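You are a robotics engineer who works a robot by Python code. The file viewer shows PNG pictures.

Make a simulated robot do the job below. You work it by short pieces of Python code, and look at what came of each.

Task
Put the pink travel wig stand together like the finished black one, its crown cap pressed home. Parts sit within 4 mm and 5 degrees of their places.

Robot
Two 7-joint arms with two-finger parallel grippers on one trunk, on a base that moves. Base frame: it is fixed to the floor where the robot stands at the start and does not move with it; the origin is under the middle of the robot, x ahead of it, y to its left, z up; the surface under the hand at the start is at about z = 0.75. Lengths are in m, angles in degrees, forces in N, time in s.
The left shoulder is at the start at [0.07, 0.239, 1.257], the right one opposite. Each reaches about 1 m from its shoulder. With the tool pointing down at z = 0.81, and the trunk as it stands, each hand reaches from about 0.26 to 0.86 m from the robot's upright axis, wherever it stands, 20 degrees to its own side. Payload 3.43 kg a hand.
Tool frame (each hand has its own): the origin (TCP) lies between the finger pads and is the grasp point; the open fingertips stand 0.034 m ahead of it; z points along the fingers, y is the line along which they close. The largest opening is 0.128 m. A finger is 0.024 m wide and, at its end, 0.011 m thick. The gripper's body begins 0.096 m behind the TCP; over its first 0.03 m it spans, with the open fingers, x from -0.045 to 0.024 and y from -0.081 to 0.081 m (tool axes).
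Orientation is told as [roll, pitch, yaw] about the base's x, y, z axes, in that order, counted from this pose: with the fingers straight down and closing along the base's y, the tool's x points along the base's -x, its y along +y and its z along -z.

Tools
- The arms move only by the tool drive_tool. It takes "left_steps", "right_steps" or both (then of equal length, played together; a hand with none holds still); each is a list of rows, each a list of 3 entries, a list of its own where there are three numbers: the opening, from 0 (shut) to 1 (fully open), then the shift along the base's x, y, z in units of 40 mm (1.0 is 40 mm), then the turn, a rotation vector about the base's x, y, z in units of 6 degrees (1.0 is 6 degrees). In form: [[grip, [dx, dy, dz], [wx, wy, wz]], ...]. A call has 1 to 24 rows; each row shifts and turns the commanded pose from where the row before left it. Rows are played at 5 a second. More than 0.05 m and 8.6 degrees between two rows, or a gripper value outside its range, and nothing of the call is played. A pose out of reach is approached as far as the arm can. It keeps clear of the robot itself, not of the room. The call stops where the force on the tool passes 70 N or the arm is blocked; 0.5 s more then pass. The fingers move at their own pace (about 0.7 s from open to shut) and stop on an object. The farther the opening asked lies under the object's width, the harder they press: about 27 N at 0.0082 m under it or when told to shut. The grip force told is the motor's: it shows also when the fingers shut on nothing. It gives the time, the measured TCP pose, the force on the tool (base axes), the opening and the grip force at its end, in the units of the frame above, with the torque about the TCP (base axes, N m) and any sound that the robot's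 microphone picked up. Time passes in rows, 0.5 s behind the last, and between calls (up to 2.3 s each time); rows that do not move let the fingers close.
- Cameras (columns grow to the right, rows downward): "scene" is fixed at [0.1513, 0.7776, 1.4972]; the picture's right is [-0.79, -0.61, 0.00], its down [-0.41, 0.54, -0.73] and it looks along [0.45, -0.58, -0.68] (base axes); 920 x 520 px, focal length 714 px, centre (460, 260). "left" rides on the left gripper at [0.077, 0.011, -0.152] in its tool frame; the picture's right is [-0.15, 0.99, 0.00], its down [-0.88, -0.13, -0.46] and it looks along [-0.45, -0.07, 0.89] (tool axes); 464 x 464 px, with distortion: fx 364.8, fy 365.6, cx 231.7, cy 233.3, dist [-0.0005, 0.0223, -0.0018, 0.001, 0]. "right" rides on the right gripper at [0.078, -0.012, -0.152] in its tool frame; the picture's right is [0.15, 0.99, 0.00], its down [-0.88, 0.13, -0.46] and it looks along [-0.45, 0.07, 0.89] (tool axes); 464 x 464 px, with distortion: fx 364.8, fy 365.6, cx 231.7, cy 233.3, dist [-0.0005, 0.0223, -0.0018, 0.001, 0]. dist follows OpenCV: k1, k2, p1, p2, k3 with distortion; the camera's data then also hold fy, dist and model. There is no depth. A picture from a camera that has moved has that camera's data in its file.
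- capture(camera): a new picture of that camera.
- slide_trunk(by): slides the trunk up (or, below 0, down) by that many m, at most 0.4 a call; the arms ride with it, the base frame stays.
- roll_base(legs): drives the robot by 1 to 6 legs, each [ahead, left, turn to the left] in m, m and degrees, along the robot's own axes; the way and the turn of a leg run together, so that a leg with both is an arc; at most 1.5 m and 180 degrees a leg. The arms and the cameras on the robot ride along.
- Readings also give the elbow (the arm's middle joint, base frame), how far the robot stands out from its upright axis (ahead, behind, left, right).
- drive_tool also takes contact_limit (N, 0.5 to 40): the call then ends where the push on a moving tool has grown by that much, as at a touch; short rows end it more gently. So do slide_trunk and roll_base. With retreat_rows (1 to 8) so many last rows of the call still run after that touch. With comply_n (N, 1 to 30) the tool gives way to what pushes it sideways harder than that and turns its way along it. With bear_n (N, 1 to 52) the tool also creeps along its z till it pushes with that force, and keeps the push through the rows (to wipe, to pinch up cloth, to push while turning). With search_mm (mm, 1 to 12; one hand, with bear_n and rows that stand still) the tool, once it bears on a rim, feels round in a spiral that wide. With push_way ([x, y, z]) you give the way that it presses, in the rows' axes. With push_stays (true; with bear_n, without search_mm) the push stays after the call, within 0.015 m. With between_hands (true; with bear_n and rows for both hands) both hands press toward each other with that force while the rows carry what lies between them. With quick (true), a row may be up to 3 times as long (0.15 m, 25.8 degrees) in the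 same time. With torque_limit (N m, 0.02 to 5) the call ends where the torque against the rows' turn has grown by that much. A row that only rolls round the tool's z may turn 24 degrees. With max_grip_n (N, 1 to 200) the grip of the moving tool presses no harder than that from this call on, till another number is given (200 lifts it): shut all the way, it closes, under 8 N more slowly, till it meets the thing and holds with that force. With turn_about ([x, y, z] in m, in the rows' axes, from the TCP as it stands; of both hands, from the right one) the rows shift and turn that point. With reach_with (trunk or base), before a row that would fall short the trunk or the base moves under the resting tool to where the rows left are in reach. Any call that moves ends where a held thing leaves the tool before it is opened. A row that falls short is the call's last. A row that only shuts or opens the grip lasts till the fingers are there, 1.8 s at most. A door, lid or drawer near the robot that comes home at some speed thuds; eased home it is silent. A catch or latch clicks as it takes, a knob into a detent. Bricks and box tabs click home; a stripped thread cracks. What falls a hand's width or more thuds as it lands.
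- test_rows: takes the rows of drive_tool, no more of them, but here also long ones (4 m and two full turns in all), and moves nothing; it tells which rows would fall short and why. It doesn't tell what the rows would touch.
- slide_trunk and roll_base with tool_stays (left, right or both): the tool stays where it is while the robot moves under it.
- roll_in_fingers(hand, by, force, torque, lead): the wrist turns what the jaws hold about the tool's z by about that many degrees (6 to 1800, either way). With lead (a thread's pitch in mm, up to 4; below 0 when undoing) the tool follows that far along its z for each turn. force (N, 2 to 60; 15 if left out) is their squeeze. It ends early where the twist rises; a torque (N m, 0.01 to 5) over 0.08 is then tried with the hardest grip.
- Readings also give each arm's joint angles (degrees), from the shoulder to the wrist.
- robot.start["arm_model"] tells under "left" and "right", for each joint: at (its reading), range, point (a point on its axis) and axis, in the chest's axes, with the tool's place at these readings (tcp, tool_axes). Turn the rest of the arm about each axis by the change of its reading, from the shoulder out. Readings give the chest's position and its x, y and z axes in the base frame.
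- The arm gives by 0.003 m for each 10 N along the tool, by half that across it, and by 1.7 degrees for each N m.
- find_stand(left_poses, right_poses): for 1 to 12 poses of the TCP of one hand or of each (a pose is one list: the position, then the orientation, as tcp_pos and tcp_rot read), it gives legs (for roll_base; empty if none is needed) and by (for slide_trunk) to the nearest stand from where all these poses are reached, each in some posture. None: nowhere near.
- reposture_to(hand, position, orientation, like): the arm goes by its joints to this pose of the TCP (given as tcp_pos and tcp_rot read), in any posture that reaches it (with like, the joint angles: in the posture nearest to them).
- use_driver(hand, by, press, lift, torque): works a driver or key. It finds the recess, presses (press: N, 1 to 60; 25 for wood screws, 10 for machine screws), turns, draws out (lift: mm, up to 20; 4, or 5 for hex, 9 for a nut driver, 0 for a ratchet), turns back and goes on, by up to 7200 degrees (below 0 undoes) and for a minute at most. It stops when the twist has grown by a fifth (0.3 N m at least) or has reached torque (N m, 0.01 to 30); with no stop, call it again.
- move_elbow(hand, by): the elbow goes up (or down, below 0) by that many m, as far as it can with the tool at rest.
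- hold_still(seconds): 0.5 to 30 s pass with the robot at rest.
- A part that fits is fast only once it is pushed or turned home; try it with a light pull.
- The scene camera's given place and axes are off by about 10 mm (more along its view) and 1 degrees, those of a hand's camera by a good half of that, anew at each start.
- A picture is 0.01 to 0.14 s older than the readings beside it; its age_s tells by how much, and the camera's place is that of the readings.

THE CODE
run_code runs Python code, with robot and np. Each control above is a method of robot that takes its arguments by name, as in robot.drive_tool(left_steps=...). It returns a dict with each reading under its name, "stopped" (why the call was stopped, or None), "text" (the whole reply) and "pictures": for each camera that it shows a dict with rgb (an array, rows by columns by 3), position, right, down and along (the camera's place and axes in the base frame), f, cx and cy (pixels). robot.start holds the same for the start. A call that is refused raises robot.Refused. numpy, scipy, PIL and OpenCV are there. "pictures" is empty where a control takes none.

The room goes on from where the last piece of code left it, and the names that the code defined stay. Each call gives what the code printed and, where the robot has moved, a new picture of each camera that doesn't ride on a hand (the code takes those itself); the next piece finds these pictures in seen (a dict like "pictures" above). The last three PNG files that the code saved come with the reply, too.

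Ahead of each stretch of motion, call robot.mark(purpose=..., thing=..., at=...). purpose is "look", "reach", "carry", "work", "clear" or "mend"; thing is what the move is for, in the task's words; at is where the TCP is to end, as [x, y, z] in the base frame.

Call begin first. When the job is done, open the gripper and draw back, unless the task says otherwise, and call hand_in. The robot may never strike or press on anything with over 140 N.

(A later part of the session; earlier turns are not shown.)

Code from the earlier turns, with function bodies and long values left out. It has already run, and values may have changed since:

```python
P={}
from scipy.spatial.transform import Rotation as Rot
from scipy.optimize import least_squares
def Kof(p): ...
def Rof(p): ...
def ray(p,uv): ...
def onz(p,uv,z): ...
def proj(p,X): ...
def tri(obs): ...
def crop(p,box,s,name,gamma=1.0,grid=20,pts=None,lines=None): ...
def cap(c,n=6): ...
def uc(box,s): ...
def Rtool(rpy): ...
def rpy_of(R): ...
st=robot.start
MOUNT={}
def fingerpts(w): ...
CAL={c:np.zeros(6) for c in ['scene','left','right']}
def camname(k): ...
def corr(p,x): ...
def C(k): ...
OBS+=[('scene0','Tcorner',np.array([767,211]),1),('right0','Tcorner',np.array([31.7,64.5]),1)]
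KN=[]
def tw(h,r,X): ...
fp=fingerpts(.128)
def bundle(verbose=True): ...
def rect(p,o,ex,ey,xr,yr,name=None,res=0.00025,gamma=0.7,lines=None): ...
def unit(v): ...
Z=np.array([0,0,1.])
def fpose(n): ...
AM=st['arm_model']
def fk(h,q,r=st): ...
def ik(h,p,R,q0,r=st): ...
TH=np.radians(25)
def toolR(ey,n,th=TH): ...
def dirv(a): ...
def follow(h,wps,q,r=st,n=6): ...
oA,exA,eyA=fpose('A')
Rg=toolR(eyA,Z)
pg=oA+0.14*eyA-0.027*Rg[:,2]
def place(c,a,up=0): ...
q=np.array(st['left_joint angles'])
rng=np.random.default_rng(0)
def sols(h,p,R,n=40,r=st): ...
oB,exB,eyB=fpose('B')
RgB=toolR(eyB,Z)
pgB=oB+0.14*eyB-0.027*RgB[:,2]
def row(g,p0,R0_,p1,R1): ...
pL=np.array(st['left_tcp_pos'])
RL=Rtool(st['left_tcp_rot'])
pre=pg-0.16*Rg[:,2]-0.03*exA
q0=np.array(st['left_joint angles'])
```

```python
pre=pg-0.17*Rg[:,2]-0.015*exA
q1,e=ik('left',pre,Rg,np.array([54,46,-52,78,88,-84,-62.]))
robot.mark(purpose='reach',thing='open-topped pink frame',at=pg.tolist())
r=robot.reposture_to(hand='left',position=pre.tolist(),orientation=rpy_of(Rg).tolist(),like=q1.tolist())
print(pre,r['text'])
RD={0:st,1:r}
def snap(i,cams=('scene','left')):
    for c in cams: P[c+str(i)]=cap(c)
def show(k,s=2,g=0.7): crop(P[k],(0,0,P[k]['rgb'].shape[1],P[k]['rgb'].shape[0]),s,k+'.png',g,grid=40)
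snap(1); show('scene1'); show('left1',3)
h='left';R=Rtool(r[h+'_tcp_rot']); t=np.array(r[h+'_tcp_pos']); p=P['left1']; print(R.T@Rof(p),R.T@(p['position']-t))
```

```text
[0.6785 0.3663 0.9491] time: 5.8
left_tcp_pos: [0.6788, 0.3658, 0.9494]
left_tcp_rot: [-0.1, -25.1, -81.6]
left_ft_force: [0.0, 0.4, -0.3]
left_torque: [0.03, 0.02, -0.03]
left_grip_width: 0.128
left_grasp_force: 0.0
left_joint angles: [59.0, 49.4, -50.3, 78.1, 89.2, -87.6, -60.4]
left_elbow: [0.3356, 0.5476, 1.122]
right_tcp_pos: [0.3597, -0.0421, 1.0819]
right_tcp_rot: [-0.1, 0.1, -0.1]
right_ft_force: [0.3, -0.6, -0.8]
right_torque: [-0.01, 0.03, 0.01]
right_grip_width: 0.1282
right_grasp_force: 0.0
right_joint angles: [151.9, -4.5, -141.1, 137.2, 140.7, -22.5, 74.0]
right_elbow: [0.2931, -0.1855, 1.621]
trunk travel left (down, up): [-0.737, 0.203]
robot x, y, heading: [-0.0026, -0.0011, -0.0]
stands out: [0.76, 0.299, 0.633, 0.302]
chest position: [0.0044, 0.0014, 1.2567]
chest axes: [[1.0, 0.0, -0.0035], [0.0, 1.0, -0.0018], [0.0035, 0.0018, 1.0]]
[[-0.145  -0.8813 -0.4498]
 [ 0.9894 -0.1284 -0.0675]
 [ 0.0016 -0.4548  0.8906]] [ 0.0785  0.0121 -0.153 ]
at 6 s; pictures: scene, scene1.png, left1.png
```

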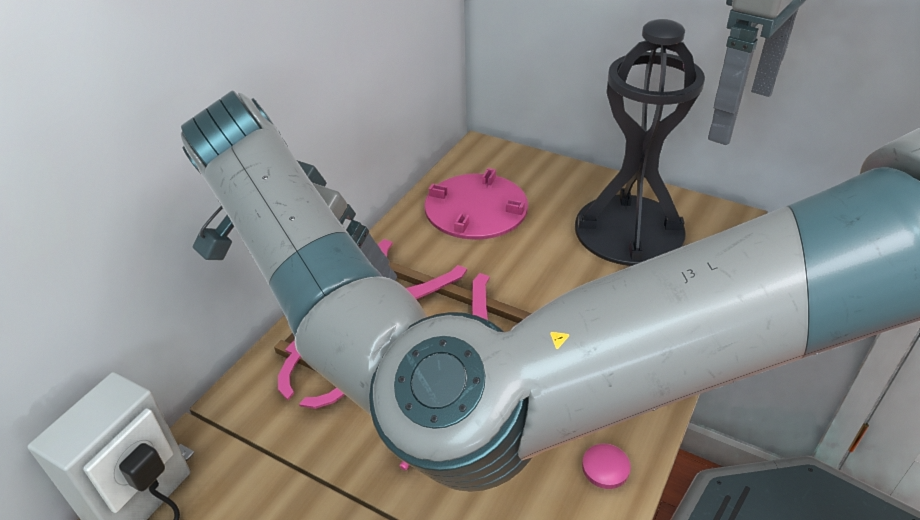

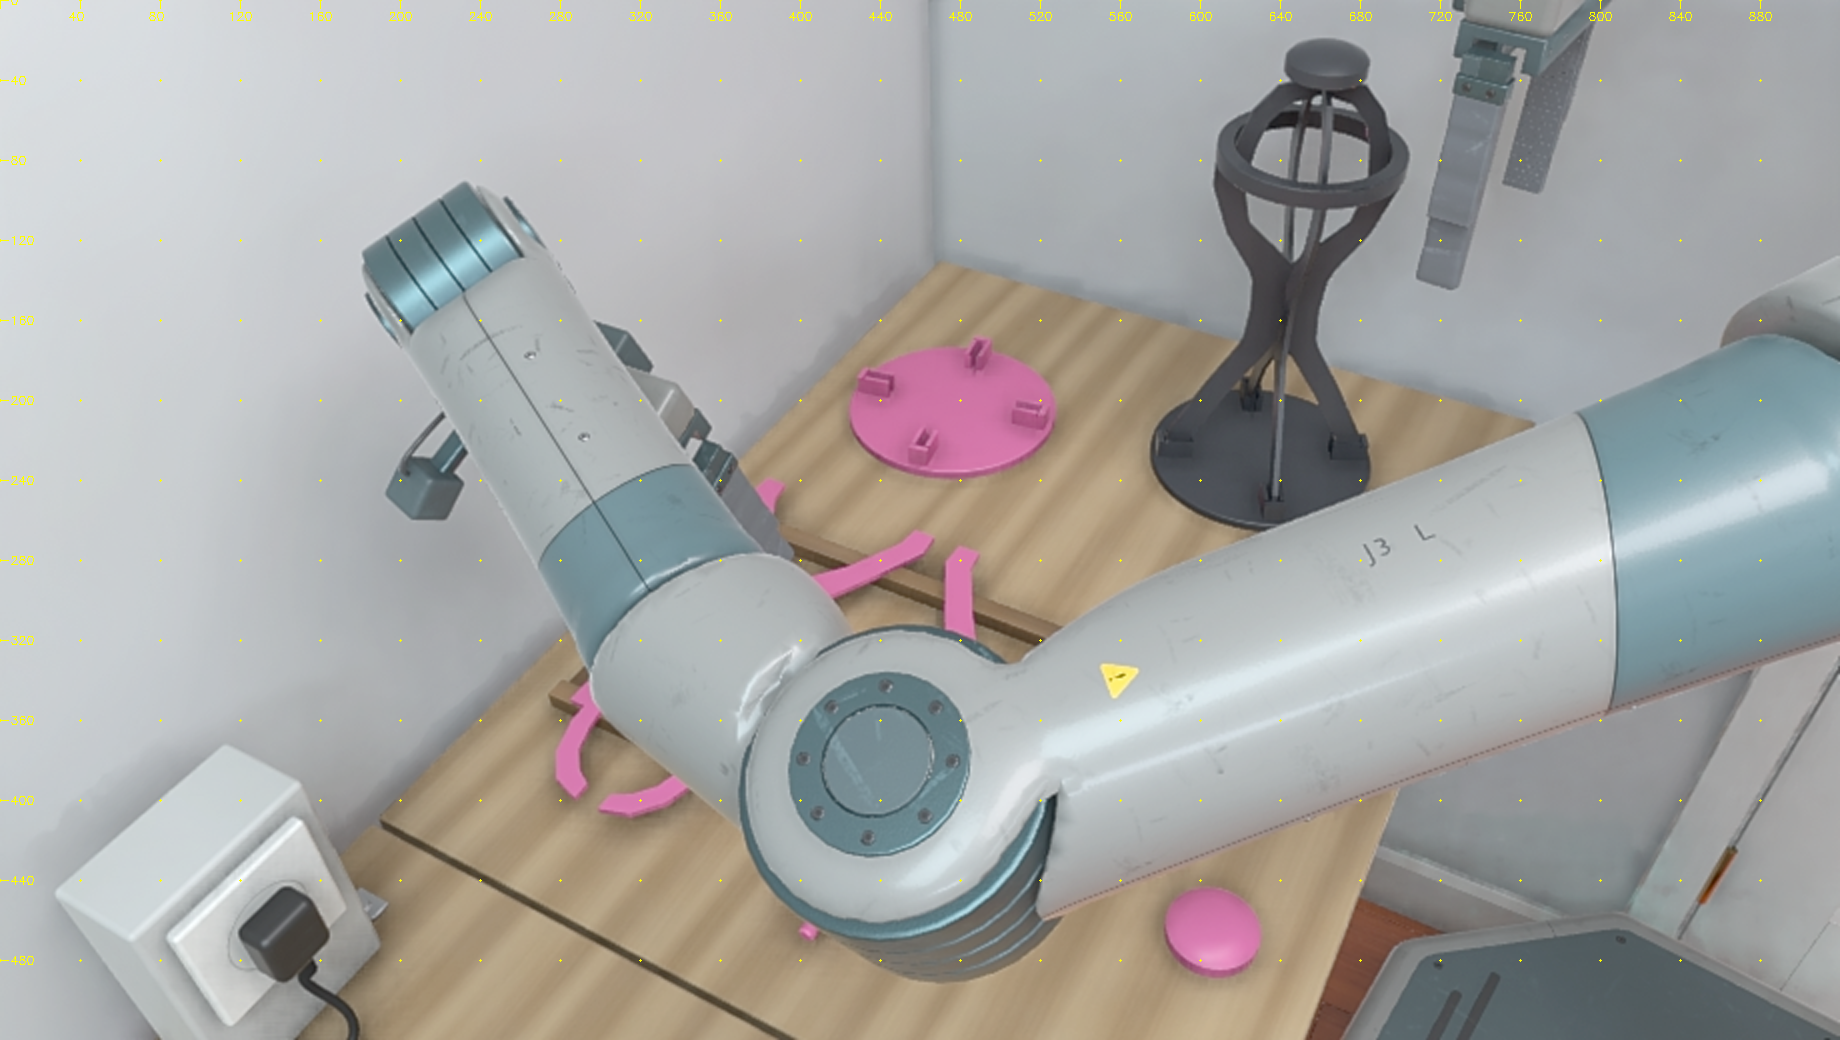

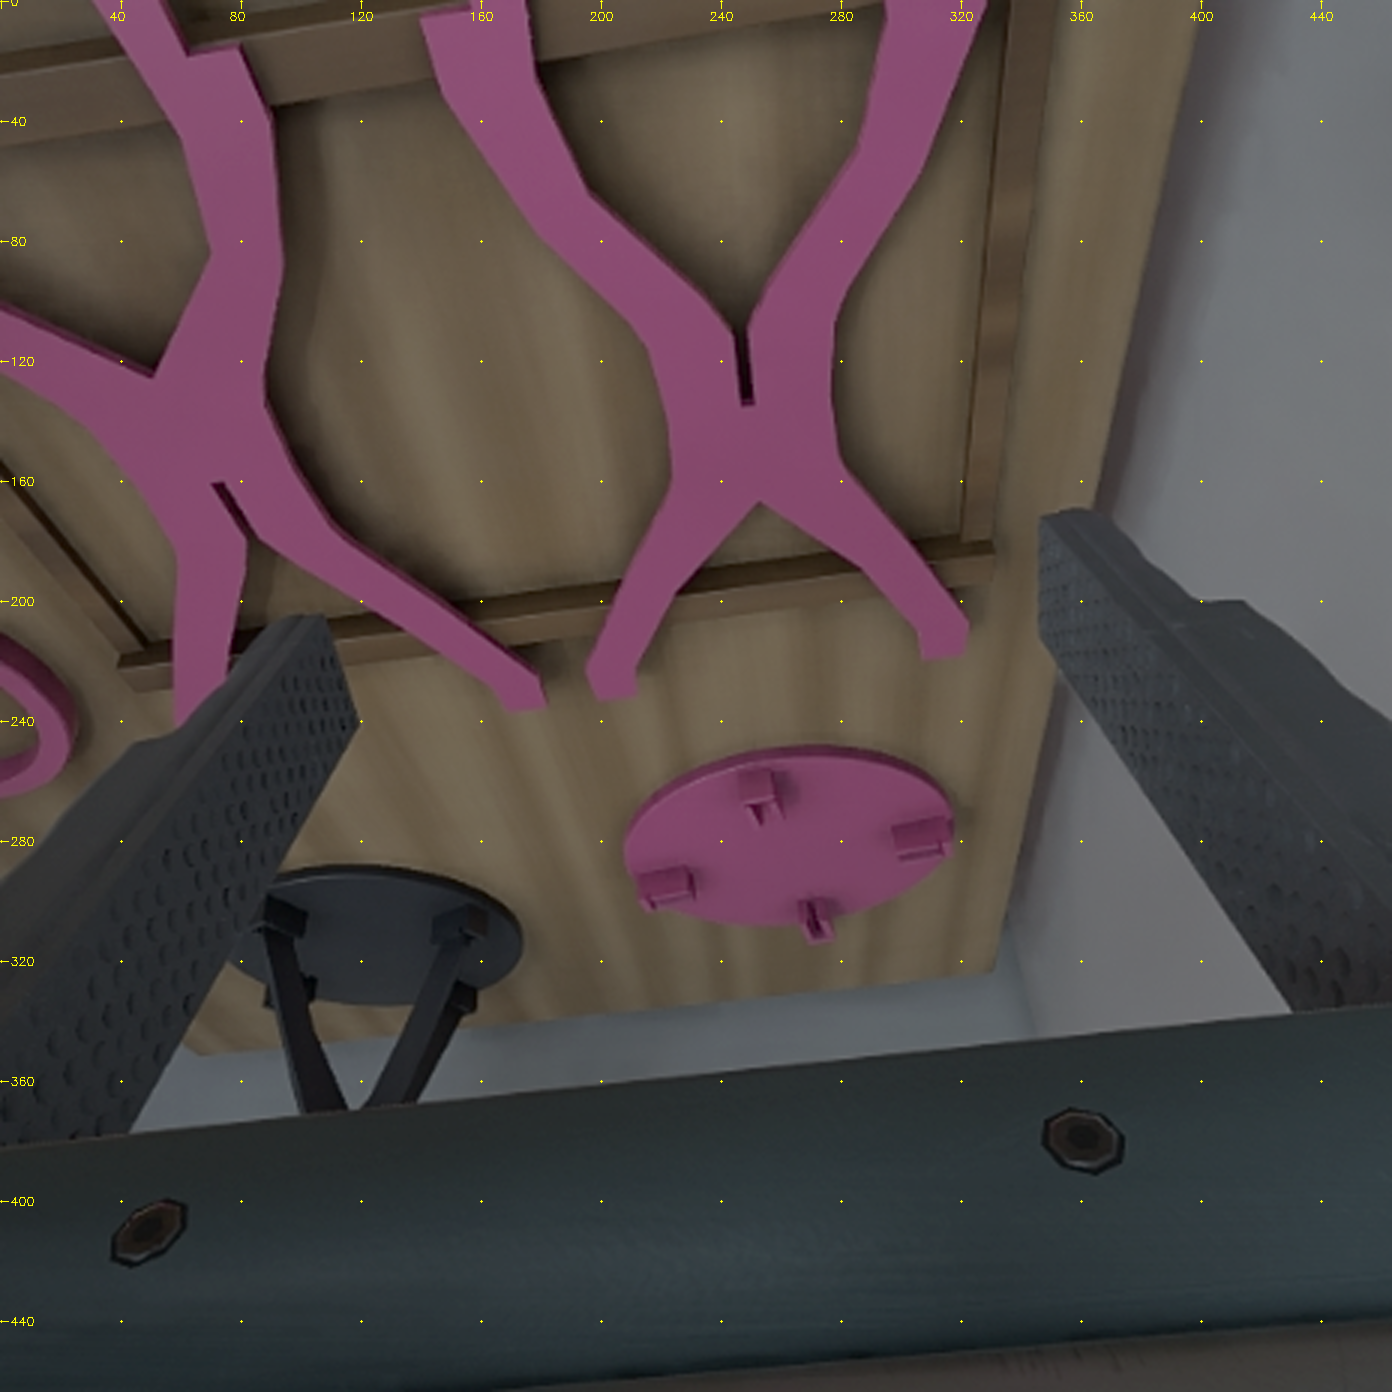

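```python
U3=uc((0,0),3); U2=uc((0,0),2)
for k,a in {'Aslot':(748,405),'Acrotch':(759,502),'Afoot1o':(597,700),'Afoot1i':(638,695),'Afoot2i':(921,662),'Afoot2o':(962,656),'Bfoot2i':(508,712),'Bfoot2o':(546,707),'Bslot':(217,483),'Bcrotch':(155,379),'Bsh2':(239,49),'Bsh2i':(188,57),'Ash1':(419,19)}.items(): OBS.append(('left1',k,U3(*a),.5))
OBS+=[('left1','Tcorner2',U3(995,969),1),('scene1','Tcorner2',U2(941,261),1),('left1','Tcorner',U3(200,1057),1)]
KN.append(('scene1',tw('right',r,fp[0]),U2(1539,194),1));KN.append(('scene1',tw('right',r,fp[1]),U2(1502,184),1))
W=bundle()
for n in 'AB': print(fpose(n))
print(W['Tcorner'],W['Tcorner2'])
crop(P['scene1'],(420,160,535,245),12,'a.png',0.9,grid=10)
crop(P['left1'],(200,240,325,320),12,'b.png',0.6,grid=10)
crop(P['scene1'],(595,10,715,130),10,'c.png',0.5,grid=10)
```

```text
scene [ 0.953  -0.7089  1.0084] [ -4.1232 -10.8555  -4.3699] sd [0.0949 0.0979 0.0825] [1.5308 1.4157 1.2204]
left [-0.2935  0.1136 -0.1755] [ 0.4346 -2.3682  1.6996] sd [0.1027 0.0856 0.0952] [0.4969 0.4953 0.6992]
right [-0.1741 -0.5895  0.3891] [ 2.2335  1.4768 -0.6944] sd [0.1263 0.1114 0.1434] [0.6002 0.6021 0.8142]
zf 0.7669479583619434 0.0007974854802630274 rms 0.5313751323234687
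known [[1.2, -0.4], [1.2, 1.0], [-0.7, -1.0], [-0.7, 0.2], [0.3, -0.9], [0.0, -0.2], [0.1, 0.0], [-0.4, 1.2], [-0.3, -0.3], [-0.5, 0.9], [0.5, -0.3], [-0.3, 0.0], [1.1, -1.4], [0.1, -0.1], [-0.2, -0.2], [0.1, -0.4], [0.0, -0.7]]
(array([0.7284, 0.147 , 0.7669]), array([ 0.9896,  0.1436, -0.    ]), array([-0.1436,  0.9896,  0.    ]))
(array([0.5549, 0.1216, 0.7669]), array([ 0.9895,  0.1445, -0.    ]), array([-0.1445,  0.9895,  0.    ]))
[ 0.3383 -0.2955  0.7472] [ 0.9125 -0.2196  0.7407]
at 6 s; pictures: a.png, b.png, c.png
```

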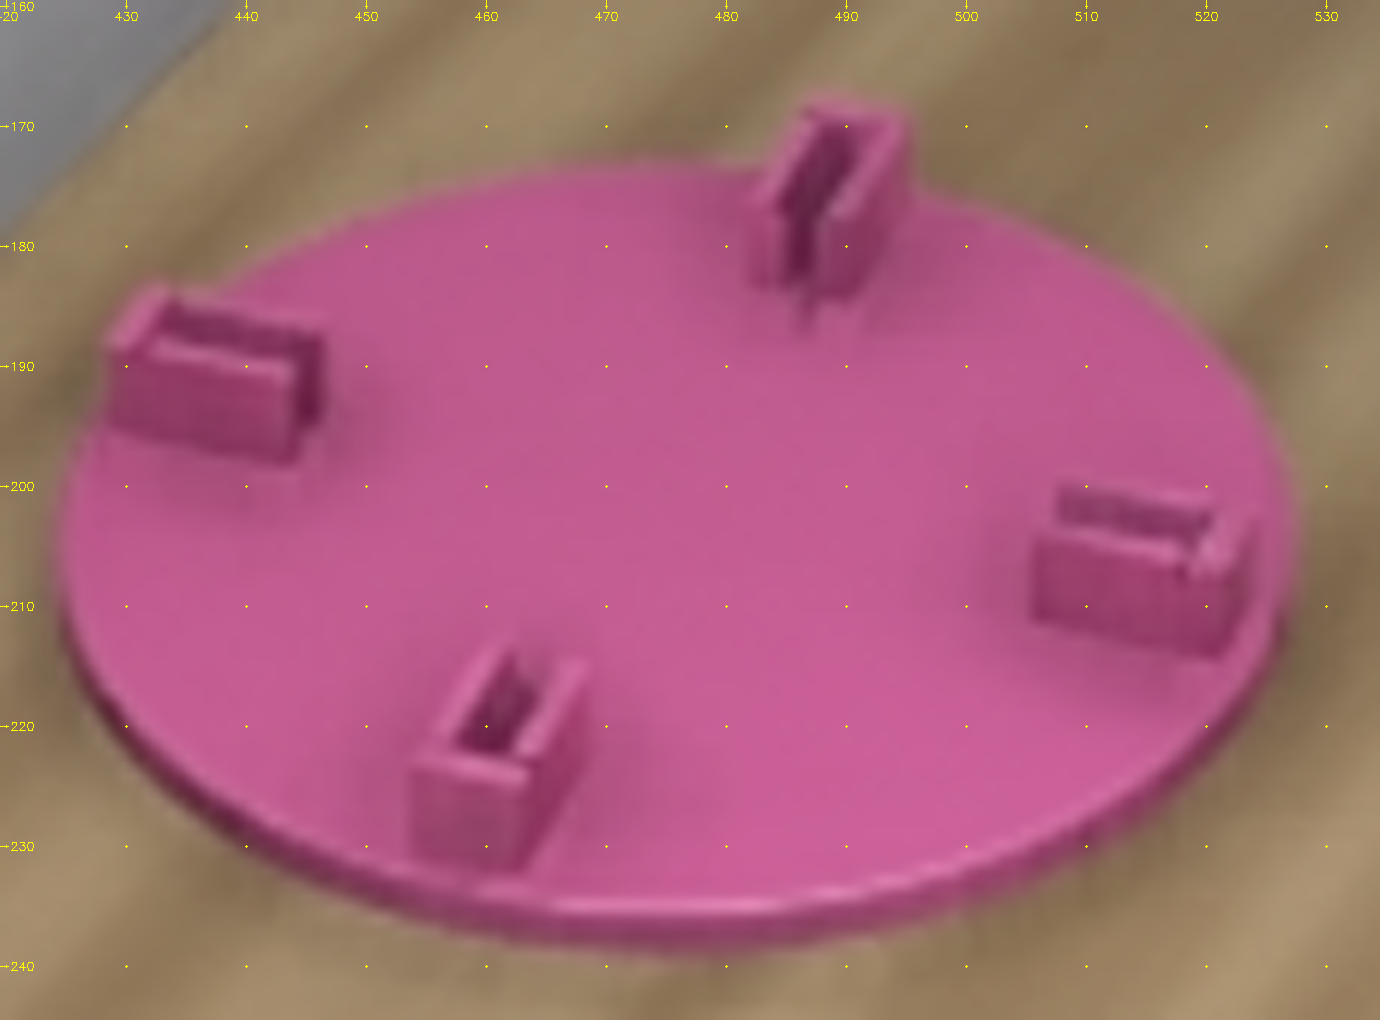

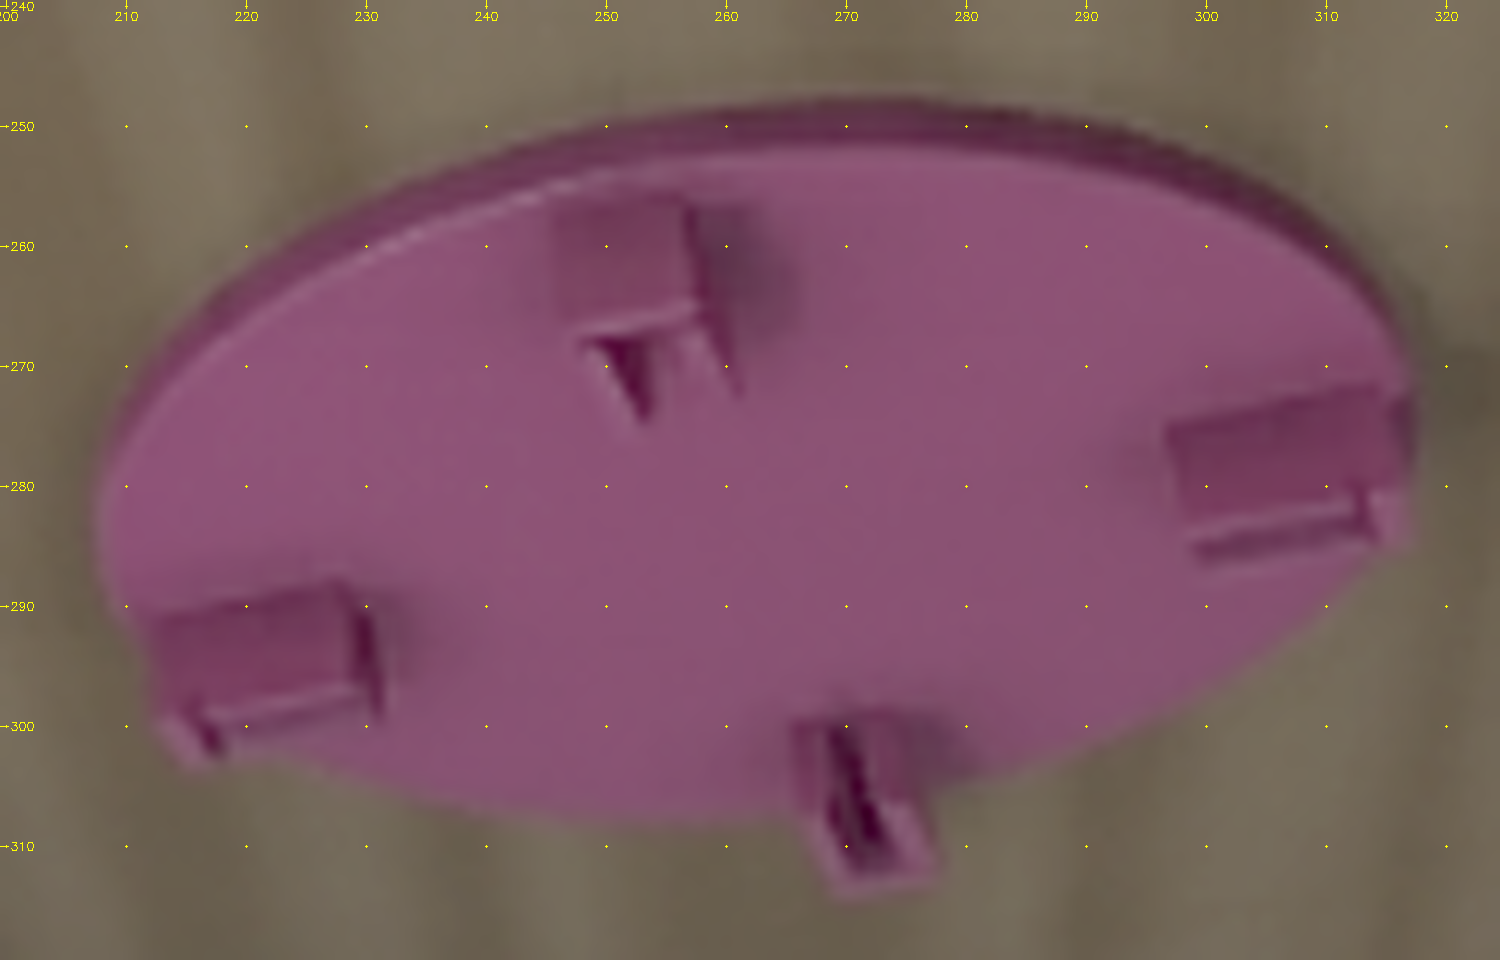

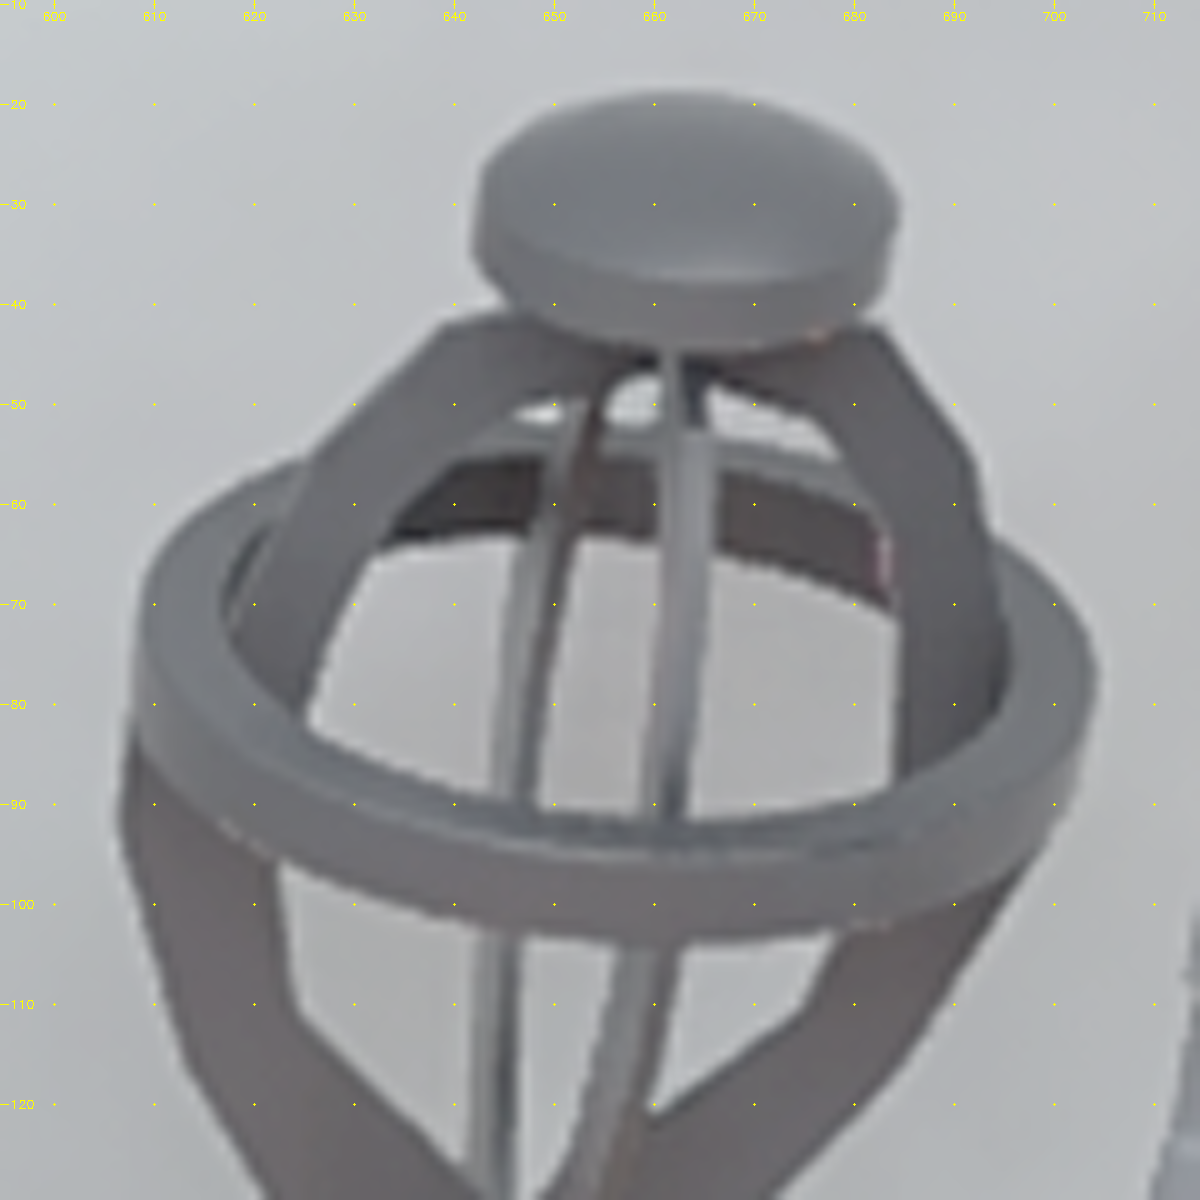

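```python
from scipy.ndimage import map_coordinates
OUT=[(75.8,0),(77.5,20),(60.5,56),(31.5,106),(28,115),(26.3,140),(28,165),(31.5,175),(51,206),(65.6,244),(65.6,260.5),(53,260.5),(52.6,274),(44.6,300),(30,318)]
INH=[(22,305),(32.5,292),(38.5,270),(42,244),(35.5,213)]
G={'out':np.array(OUT).ravel()/1000,'inh':np.array(INH).ravel()/1000,'inl':np.array([(37,56),(57,20),(59.3,0)]).ravel()/1000,
 'Ax':np.array([(9,324),(9,311),(9,180),(2.3,166),(2.3,140),(0,99.5)]).ravel()/1000,
 'Bx':np.array([(5,325),(0,312),(0,180),(2.3,140),(2.3,114),(9,100)]).ravel()/1000,
 't':np.array([0.004]),'zf':np.array([0.767]),'zt':np.array([0.75]),'A':np.array([0.7284,0.147,np.radians(8.26)]),'B':np.array([0.5549,0.1216,np.radians(8.3)]),
 'base':np.array([0.752,-0.018]),'based':np.array([0.09,0.008]),'ring':np.array([0.3627,0.1368]),'ringd':np.array([0.067,0.055,0.012]),
 'scene':CAL['scene'].copy(),'left':CAL['left'].copy(),'right':CAL['right'].copy(),'bias':np.zeros(3)}
def half(G,n):
    o=G['out'].reshape(-1,2);h=G['inh'].reshape(-1,2);l=G['inl'].reshape(-1,2);x=G[n+'x'].reshape(-1,2).copy()
    if n=='A':
        x[5,0]=0; V=np.r_[o,x[:2],h,x[2:5],[[0,x[4,1]]],x[5:],l,o[:1]]
    else:
        x[1:3,0]=0; V=np.r_[o,x[:1],[[0,x[0,1]]],x[1:2],h,x[2:3],[[0,x[3,1]]],x[3:],l,o[:1]]
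    return V
def pink(p):
    if 'pk' not in p:
        a=p['rgb'].astype(float); p['pk']=((a[...,0]+a[...,2])/2-a[...,1])/(a.sum(2)+15)
    return p['pk']
def findedge(p,uv,nrm,w=3.5):
    ts=np.arange(-w,w+.01,.125); q=uv[:,None]+ts[None,:,None]*nrm[:,None]
    H,Wd=p['rgb'].shape[:2]; ok=((q[...,0]>1)&(q[...,0]<Wd-2)&(q[...,1]>1)&(q[...,1]<H-2)).all(1)
    v=map_coordinates(pink(p),[q[...,1],q[...,0]],order=1,mode='nearest')
    a=v[:,:6].mean(1); b=v[:,-6:].mean(1); ok&=(a>.11)&(b<.04)
    m=(np.minimum(a,.3)+b)/2; up=v>m[:,None]; ok&=(np.abs(np.diff(up.astype(int),axis=1)).sum(1)==1)
    t=ts[0]+(up.sum(1)-.5)*.125
    return ok,uv+t[:,None]*nrm
def flat(G,n):
    x,y,a=G[n]; return np.array([x,y,G['zf'][0]-G['t'][0]/2]),Rot.from_rotvec([0,0,a]).as_matrix()
def frame_term(G,p,n,posef,step=0.003,w=3.5):
    V=half(G,n); I=[];Sx=[]
    for i in range(len(V)-1):
        if max(V[i,0],V[i+1,0])<0.0055: continue
        Ln=np.linalg.norm(V[i+1]-V[i])
        for s in np.arange(0.0025,Ln-0.002,step): I.append(i);Sx.append(s/Ln)
    I=np.array(I*2);Sx=np.array(Sx*2)[:,None];sg=np.repeat([1,-1],len(I)//2)
    d=V[I+1]-V[I]; n2=np.c_[d[:,1]*sg,-d[:,0],0*sg]; n2/=np.linalg.norm(n2,axis=1)[:,None]; d=np.c_[d[:,0]*sg,d[:,1],0*sg]
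    def pts(G,side,k=slice(None)):
        V=half(G,n); o,R=posef(G); q=V[I[k]]*(1-Sx[k])+V[I[k]+1]*Sx[k]
        return o+np.c_[q[:,0]*sg[k],q[:,1],side[k]*G['t'][0]/2]@R.T
    o,R=posef(G); X=pts(G,0*sg); vw=p['position']-X
    side=np.sign(vw@R[:,2])*-np.sign((vw*(n2@R.T)).sum(1))
    X=pts(G,side); return mkterm(p,X,d@R.T,n2@R.T,lambda G,k:pts(G,side,k),w)
def mkterm(p,X,tan,out,f,w=3.5):
    uv=proj(p,X); tg=proj(p,X+tan*1e-3)-uv; nr=np.c_[tg[:,1],-tg[:,0]]; nr/=np.linalg.norm(nr,axis=1)[:,None]
    nr*=np.sign(((proj(p,X+out*1e-4)-uv)*nr).sum(1))[:,None]
    ok,e=findedge(p,uv,nr,w); ok&=((X-p['position'])@p['along']>0.05); k=np.where(ok)[0]
    return (lambda G:f(G,k)),e[k],nr[k]
def cyl_term(G,p,parf,inner=False,N=90,w=3.5):
    a=np.linspace(0,2*np.pi,N,endpoint=False); u=np.c_[np.cos(a),np.sin(a),0*a]; out=-u if inner else u
    x,y,Rr_,z0,z1=parf(G); face=(((p['position']-([x,y,z0]+u*Rr_))*out).sum(1)>0)
    def pts(G,k=slice(None)):
        x,y,Rr_,z0,z1=parf(G); return np.array([x,y,0])+u[k]*Rr_+np.where(face[k],z0,z1)[:,None]*Z
    return mkterm(p,pts(G),np.cross(Z,u),out,pts,w)
def CG(G,v): return corr(P[v],G[camname(v)]+G.get('d'+v,0))
PRI={'out':.003,'inh':.003,'inl':.003,'Ax':.002,'Bx':.002,'t':.0005,'bias':.3}
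G0={k:v.copy() for k,v in G.items()}
for c in ['scene','left','right']: G0[c]=np.zeros(6); PRI[c]=np.array([.017,.017,.017,.01,.01,.02])*(1 if c=='scene' else .55)
def solve(G,keys,terms,extra=None,sig=0.6,verbose=True):
    sz=np.cumsum([0]+[len(G[k]) for k in keys])
    def un(x): H=dict(G); H.update({k:x[sz[i]:sz[i+1]] for i,k in enumerate(keys)}); return H
    terms=[t for t in terms if len(t[1][1])>1]
    def res(x,sep=False):
        H=un(x); cs={v:CG(H,v) for v in {t[0] for t in terms}}
        r=[(((proj(cs[v],f(H))-e)*nr).sum(1)+H['bias'][['scene','left','right'].index(camname(v))])/sig for v,(f,e,nr) in terms]
        if sep: return r
        r=[a/(1+a*a)**.25 for a in r]
        r+=[(H[k]-G0[k])/PRI[k] for k in keys if k in PRI]
        if extra: r+=extra(H)
        return np.concatenate(r)
    s=least_squares(res,np.concatenate([G[k] for k in keys]),x_scale='jac',max_nfev=25)
    H=un(s.x); sd=un(np.sqrt(np.diag(np.linalg.pinv(s.jac.T@s.jac))))
    if verbose: print([(t[0],len(a),round(float(np.std(a)*sig),2)) for t,a in zip(terms,res(s.x,True))])
    return H,{k:sd[k] for k in keys}
def addview(v): G['d'+v]=np.zeros(6);G0['d'+v]=np.zeros(6);PRI['d'+v]=np.array([.0015]*3+[.0005]*3)
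for v in ['left0','left1','right0']: addview(v)
basef=lambda G:(*G['base'][:2],G['based'][0],G['zt'][0],G['zt'][0]+G['based'][1])
ringo=lambda G:(*G['ring'],G['ringd'][0],G['zt'][0],G['zt'][0]+G['ringd'][2])
ringi=lambda G:(*G['ring'],G['ringd'][1],G['zt'][0],G['zt'][0]+G['ringd'][2])
def T0(G,views,w=3.5):
    T=[]
    for v in views:
        p=CG(G,v)
        if v!='scene1':
            for n in 'AB': T.append((v,frame_term(G,p,n,lambda G,n=n:flat(G,n),w=w)))
            T+=[(v,cyl_term(G,p,ringo,w=w)),(v,cyl_term(G,p,ringi,True,w=w))]
        if v!='scene0': T.append((v,cyl_term(G,p,basef,w=w)))
    return T
def kn(H):
    cs={v:CG(H,v) for v in {k[0] for k in KN}}
    return [(proj(cs[v],Y)-uv)/s for v,Y,uv,s in KN]
for it in range(3):
    G,sd=solve(G,list(G),T0(G,['scene0','scene1','left0','left1','right0'],w=4.5 if it==0 else 3.5),kn)
for k in G: print(k,(G[k]*1000).round(1),(sd[k]*1000).round(1) if len(G[k])<7 else '')
```

```text
[('scene0', 392, 0.35), ('scene0', 412, 0.26), ('scene0', 90, 0.18), ('scene0', 90, 0.23), ('scene1', 87, 0.58), ('left0', 346, 0.26), ('left0', 394, 0.21), ('left0', 15, 0.12), ('left0', 3, 0.12), ('left1', 304, 0.24), ('left1', 256, 0.47), ('left1', 27, 0.36), ('left1', 16, 0.26), ('left1', 84, 0.37), ('right0', 82, 0.3), ('right0', 110, 0.55), ('right0', 90, 0.26), ('right0', 90, 0.32), ('right0', 27, 0.46)]
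[('scene0', 386, 0.3), ('scene0', 413, 0.25), ('scene0', 90, 0.18), ('scene0', 90, 0.24), ('scene1', 82, 0.14), ('left0', 349, 0.25), ('left0', 393, 0.2), ('left0', 15, 0.15), ('left0', 4, 0.1), ('left1', 301, 0.23), ('left1', 254, 0.41), ('left1', 25, 0.39), ('left1', 16, 0.23), ('left1', 82, 0.22), ('right0', 81, 0.29), ('right0', 107, 0.42), ('right0', 90, 0.25), ('right0', 90, 0.32), ('right0', 28, 0.3)]
[('scene0', 390, 0.3), ('scene0', 413, 0.25), ('scene0', 90, 0.17), ('scene0', 90, 0.23), ('scene1', 82, 0.13), ('left0', 351, 0.26), ('left0', 394, 0.21), ('left0', 15, 0.14), ('left0', 4, 0.06), ('left1', 300, 0.22), ('left1', 252, 0.41), ('left1', 25, 0.37), ('left1', 16, 0.22), ('left1', 83, 0.24), ('right0', 81, 0.29), ('right0', 105, 0.42), ('right0', 90, 0.26), ('right0', 90, 0.32), ('right0', 28, 0.29)]
out [ 76.3  -0.1  77.9  19.1  57.8  59.8  30.9 105.4  28.1 114.5  26.1 139.3  28.  164.4  32.3 175.1  51.7 205.5  66.3 243.7  66.  260.6  54.1 260.8  53.2 274.6
  44.9 300.1  30.  318. ] 
inh [ 21.6 305.   33.1 291.6  38.6 272.   42.4 243.9  35.7 213.7] 
inl [36.9 54.  57.5 17.9 60.4 -0.1] [0.8 1.3 0.4 1.  0.3 0.7]
Ax [  9.7 324.6   9.8 311.9   9.7 179.4   2.1 166.1   2.3 140.   -0.   99.3] 
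Bx [  5.3 325.8   0.  311.7  -0.  179.8   2.3 140.    1.1 113.3   8.8  99.9] 
t [3.7] [0.2]
zf [767.8] [0.6]
zt [751.9] [0.6]
A [729.5 146.9 144.6] [0.6 0.7 1.3]
B [556.2 121.7 144.9] [0.4 0.6 1.3]
base [748.4 -16.3] [0.7 0.7]
based [88.5  6.3] [0.2 0.4]
ring [364.6 137. ] [0.4 0.4]
ringd [65.  54.  11.8] [0.1 0.1 0.4]
scene [ 21.3 -12.5  19.6  -4.1  -7.9  -2.3] [0.8 1.3 0.9 1.1 0.7 0.9]
left [-10.1   1.3  -3.8   1.1  -3.3   1.9] [1.2 1.5 1.4 0.5 0.5 0.7]
right [ -6.1 -10.6   7.3   2.4   0.8  -0.9] [2.  2.2 1.9 0.7 0.7 0.8]
bias [510.3 488.9 494.5] [67.  76.6 75. ]
dleft0 [ 0.8 -1.1 -1.4 -0.2 -0.1  0.4] [1.2 1.2 1.1 0.4 0.4 0.4]
dleft1 [-1.   1.2  1.3  0.2  0.  -0.4] [1.2 1.2 1.1 0.4 0.4 0.4]
dright0 [-0.2 -0.3  0.2  0.   0.  -0. ] [1.5 1.5 1.5 0.5 0.5 0.5]
at 6 s; pictures: none, as the robot has not moved
```

```python
from scipy.spatial.transform import Slerp, RotationSpline
from scipy.interpolate import PchipInterpolator
CMD={'left':[pre.copy(),Rg.copy(),1.0],'right':[np.array(r['right_tcp_pos']),Rtool(r['right_tcp_rot']),1.0]}
def path(h,wps,n=None,g=None,vmax=0.03,wmax=6.5):
    p0,R0_,g0=CMD[h]; ps=np.array([p0]+[w[0] for w in wps]); Rs=Rot.from_matrix([R0_]+[w[1] for w in wps])
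    d=np.maximum(np.linalg.norm(np.diff(ps,axis=0),axis=1)/vmax,np.degrees((Rs[1:]*Rs[:-1].inv()).magnitude())/wmax)+1e-6
    T=np.r_[0,np.cumsum(d)]; n=n or int(np.ceil(T[-1]))+2
    v=np.minimum(1,np.minimum(np.arange(n)+1,n-np.arange(n))/3); s=np.clip(np.cumsum(v)/v.sum()*T[-1],0,T[-1])
    pp=PchipInterpolator(T,ps)(s); RR=(Slerp(T,Rs) if len(wps)<2 else RotationSpline(T,Rs))(s).as_matrix()
    g=g0 if g is None else g
    return [(pp[i],RR[i],g) for i in range(n)]
def rows(h,pth):
    p0,R0_,_=CMD[h]; out=[]
    for p,R,g in pth: out.append(row(g,p0,R0_,p,R)); p0,R0_=p,R
    return out
def brief(r,hs=('left',)):
    print('t',r['time'],'stopped',r['stopped'])
    for h in hs: print(h,r[h+'_tcp_pos'],r[h+'_tcp_rot'],'F',r[h+'_ft_force'],'T',r[h+'_torque'],'w',r[h+'_grip_width'],r[h+'_grasp_force'],'q',r[h+'_joint angles'],'el',r[h+'_elbow'],'| cmd',CMD[h][0],rpy_of(CMD[h][1]).round(1))
    for l in r['text'].split('\n'):
        if not l.startswith(('time','left_','right_','trunk','robot x','stands','chest')): print('>>',l)
def go(left=None,right=None,**kw):
    global r
    n=len(left or right)
    for i in range(0,n,24):
        ps={h:p[i:i+24] for h,p in(('left',left),('right',right)) if p}
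        r=robot.drive_tool(**{h+'_steps':rows(h,p) for h,p in ps.items()},**kw)
        for h,p in ps.items():
            CMD[h]=list(p[-1]) if not r['stopped'] else [np.array(r[h+'_tcp_pos']),Rtool(r[h+'_tcp_rot']),p[-1][2]]
        brief(r,ps)
        if r['stopped']: break
    return r
def grasp_pose(n,ztcp=0.7910):
    o,R=flat(G,n); Rg=toolR(R[:,1],Z); w=o+0.1397*R[:,1]
    return w-Rg[:,2]*(ztcp-w[2])/np.cos(TH),Rg
pg,Rg=grasp_pose('A'); print(pg)
robot.mark(purpose='reach',thing='open-topped pink frame',at=pg.tolist())
go(path('left',[(pg-0.035*Rg[:,2],Rg)],g=0.62))
snap(2); addview('left2'); RD[2]=r
def overlay(v,n,pose,box=None,s=3,name='a.png',extra=[],g=0.6):
    o,R=pose; V=half(G,n); p=CG(G,v); sd=np.sign((p['position']-o)@R[:,2])
    Ls=[proj(p,o+np.c_[V[:,0]*sg,V[:,1],0*V[:,0]+sd*G['t'][0]/2]@R.T) for sg in(1,-1)]
    crop(P[v],box or (0,0,p['rgb'].shape[1],p['rgb'].shape[0]),s,name,g,grid=20,lines=Ls+[proj(p,e) for e in extra])
overlay('left2','A',flat(G,'A'))
```

```text
[0.7077 0.2967 0.791 ]
t 7.9 stopped None
left [0.7052, 0.3091, 0.8244] [-0.3, -25.1, -81.6] F [-0.6, 1.0, 0.1] T [0.03, 0.03, -0.01] w 0.0798 0.1 q [53.0, 39.0, -52.8, 66.7, 82.7, -78.0, -65.6] el [0.362, 0.4881, 1.0611] | cmd [0.7056 0.3114 0.8227] [ -0.  -25.  -81.7]
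>> left joints allow a turn about the tool's z of: [100.0, -240.0]
at 8 s; pictures: scene, a.png
```

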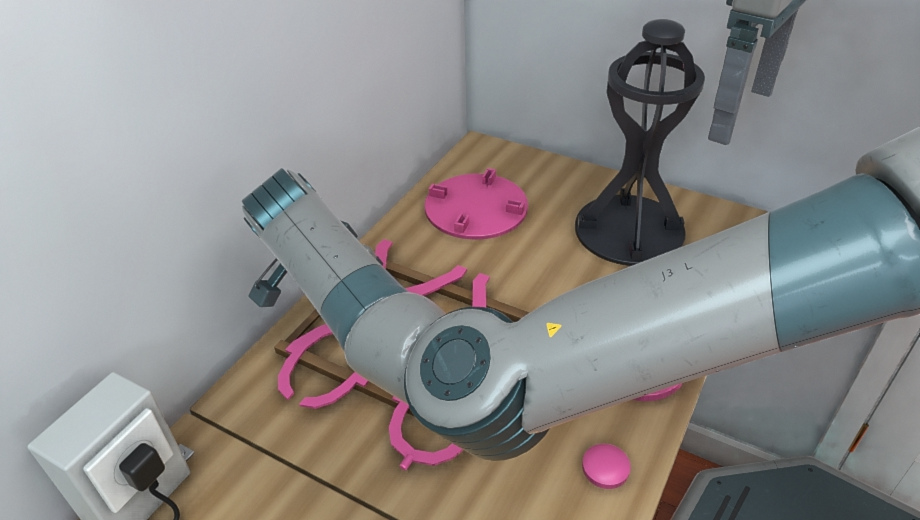

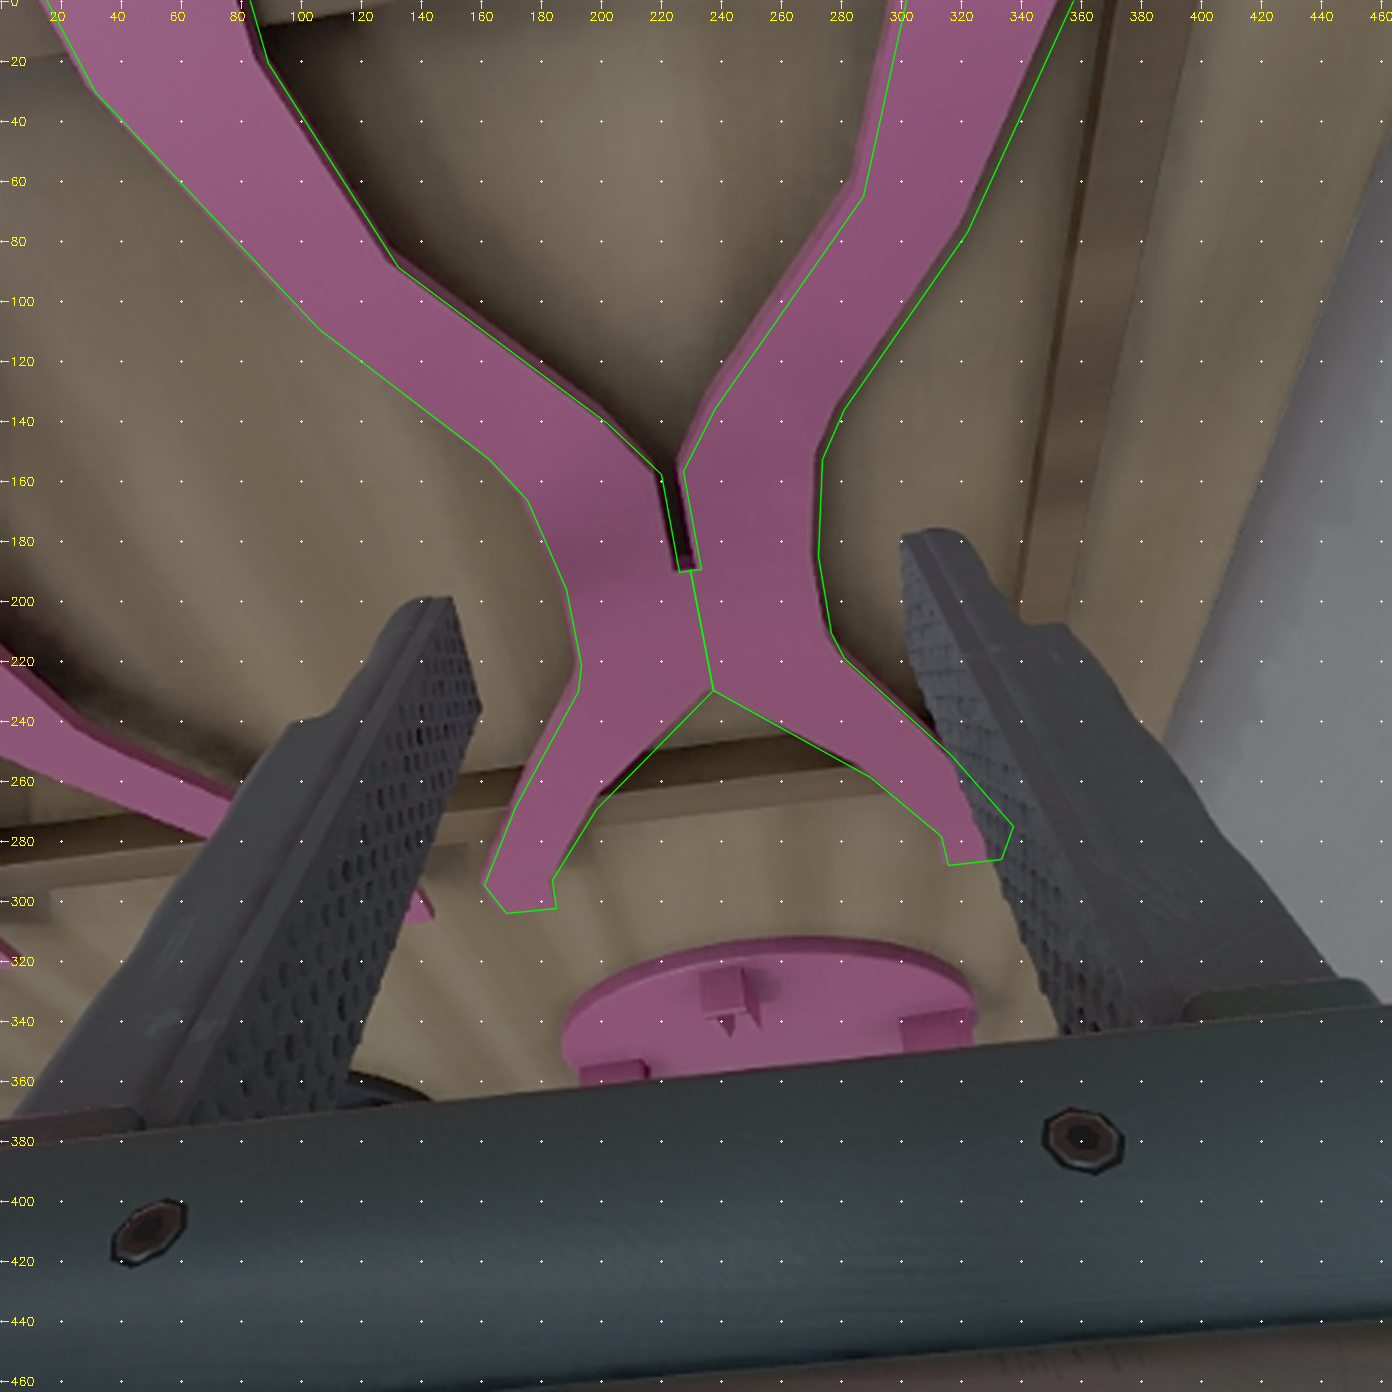

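```python
a=robot.capture(camera='left'); print({k:v for k,v in a.items() if k!='pictures'})
h='left';R=Rtool(r[h+'_tcp_rot']); t=np.array(r[h+'_tcp_pos']); p=P['left2']; print(R.T@Rof(p),R.T@(p['position']-t))
for it in range(3):
    G,sd=solve(G,list(G),T0(G,['scene0','scene1','left0','left1','left2','right0'],w=6 if it==0 else 3.5),kn,verbose=it==2)
def rep(keys):
    for k in keys:
        if len(G[k])<9: print(k,(G[k]*1000).round(1),(sd[k]*1000).round(1) if k in sd else '')
rep(G); print(grasp_pose('A')[0])
```

```text
{'stopped': None, 'text': 'taken', 'taken': ''}
[[-0.1438 -0.8808 -0.4511]
 [ 0.9896 -0.129  -0.0635]
 [-0.0022 -0.4556  0.8902]] [ 0.0801  0.0117 -0.153 ]
[('scene0', 386, 0.3), ('scene0', 409, 0.25), ('scene0', 90, 0.17), ('scene0', 90, 0.25), ('scene1', 82, 0.14), ('left0', 346, 0.26), ('left0', 390, 0.21), ('left0', 15, 0.12), ('left0', 4, 0.06), ('left1', 299, 0.22), ('left1', 249, 0.4), ('left1', 25, 0.36), ('left1', 16, 0.27), ('left1', 82, 0.2), ('left2', 270, 0.4), ('left2', 41, 0.47), ('left2', 59, 0.65), ('right0', 81, 0.3), ('right0', 104, 0.43), ('right0', 90, 0.26), ('right0', 90, 0.35), ('right0', 28, 0.26)]
inl [37.1 54.  57.4 18.4 60.5  0.1] [0.6 1.1 0.4 0.9 0.3 0.7]
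t [3.5] [0.1]
zf [767.9] [0.6]
zt [751.7] [0.6]
A [729.3 147.3 144.7] [0.5 0.7 1.2]
B [556.1 122.  144.8] [0.4 0.6 1.3]
base [748.3 -15.9] [0.7 0.7]
based [88.3  6.1] [0.2 0.4]
ring [364.5 137.3] [0.3 0.4]
ringd [64.8 54.2 12.1] [0.1 0.1 0.3]
scene [ 20.5 -12.8  19.7  -3.8  -8.4  -2.2] [0.8 1.3 0.9 1.1 0.7 0.9]
left [-9.9  1.8 -2.7  1.3 -3.   1.9] [1.  1.3 1.3 0.5 0.4 0.6]
right [-6.2 -9.6  7.1  2.2  0.7 -0.7] [1.9 2.1 1.9 0.7 0.7 0.8]
bias [599.6 577.6 602.6] [46.1 54.6 58.1]
dleft0 [ 1.1 -1.2 -2.3 -0.4 -0.2  0.3] [1.1 1.1 1.  0.4 0.4 0.4]
dleft1 [-0.6  0.5  0.  -0.  -0.2 -0.5] [1.  1.  1.  0.4 0.3 0.3]
dright0 [-0.2 -0.2  0.2  0.   0.  -0. ] [1.5 1.5 1.5 0.5 0.5 0.5]
dleft2 [-0.8  0.7  2.2  0.4  0.3  0.2] [1.  1.  1.  0.4 0.3 0.4]
[0.7075 0.297  0.791 ]
at 8 s; pictures: none, as the robot has not moved
```

```python
def orth(R): u,_,vt=np.linalg.svd(R); return u@vt
ms=[(Rtool(RD[i]['left_tcp_rot']).T@Rof(P['left%d'%i]),Rtool(RD[i]['left_tcp_rot']).T@(P['left%d'%i]['position']-RD[i]['left_tcp_pos'])) for i in (0,1)]
MOUNT['left']=(orth(ms[0][0]+ms[1][0]),(ms[0][1]+ms[1][1])/2)
def toolof(p,h='left'):
    R=orth(Rof(p))@MOUNT[h][0].T; return p['position']-R@MOUNT[h][1],R
t,R=toolof(robot.capture(camera='left')['pictures']['left']); print(t,rpy_of(R))
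pg,Rg=grasp_pose('A',0.7905)
robot.mark(purpose='reach',thing='open-topped pink frame',at=pg.tolist())
go(path('left',[(pg,Rg)],n=5),contact_limit=6)
if not r['stopped']:
    go([(pg,Rg,0.0)]*3)
snap(3); addview('left3'); RD[3]=r
t,R=toolof(P['left3']); print(t,rpy_of(R))
overlay('left3','A',flat(G,'A'))
```

```text
[0.7047 0.3108 0.8236] [ -0.2037 -25.1351 -81.4376]
t 9.8 stopped None
left [0.7075, 0.2965, 0.7895] [-0.3, -25.1, -81.6] F [-0.3, 1.0, -0.2] T [0.01, 0.03, 0.02] w 0.0798 0.1 q [52.2, 37.0, -55.1, 63.8, 82.6, -74.6, -66.9] el [0.3662, 0.4761, 1.0514] | cmd [0.7075 0.2968 0.7905] [  0.  -25.  -81.7]
>> left joints allow a turn about the tool's z of: [100.0, -240.0]
t 10.8 stopped None
left [0.7078, 0.2968, 0.7892] [-0.1, -25.1, -81.7] F [0.5, -0.6, 1.4] T [0.21, -0.01, -0.02] w 0.0534 26.6 q [52.2, 37.0, -55.1, 63.8, 82.4, -74.5, -66.9] el [0.3662, 0.4761, 1.0514] | cmd [0.7075 0.2968 0.7905] [  0.  -25.  -81.7]
>> left joints allow a turn about the tool's z of: [100.0, -240.0]
[0.706  0.2973 0.7901] [ -0.0599 -25.0942 -81.641 ]
at 11 s; pictures: scene, a.png
```

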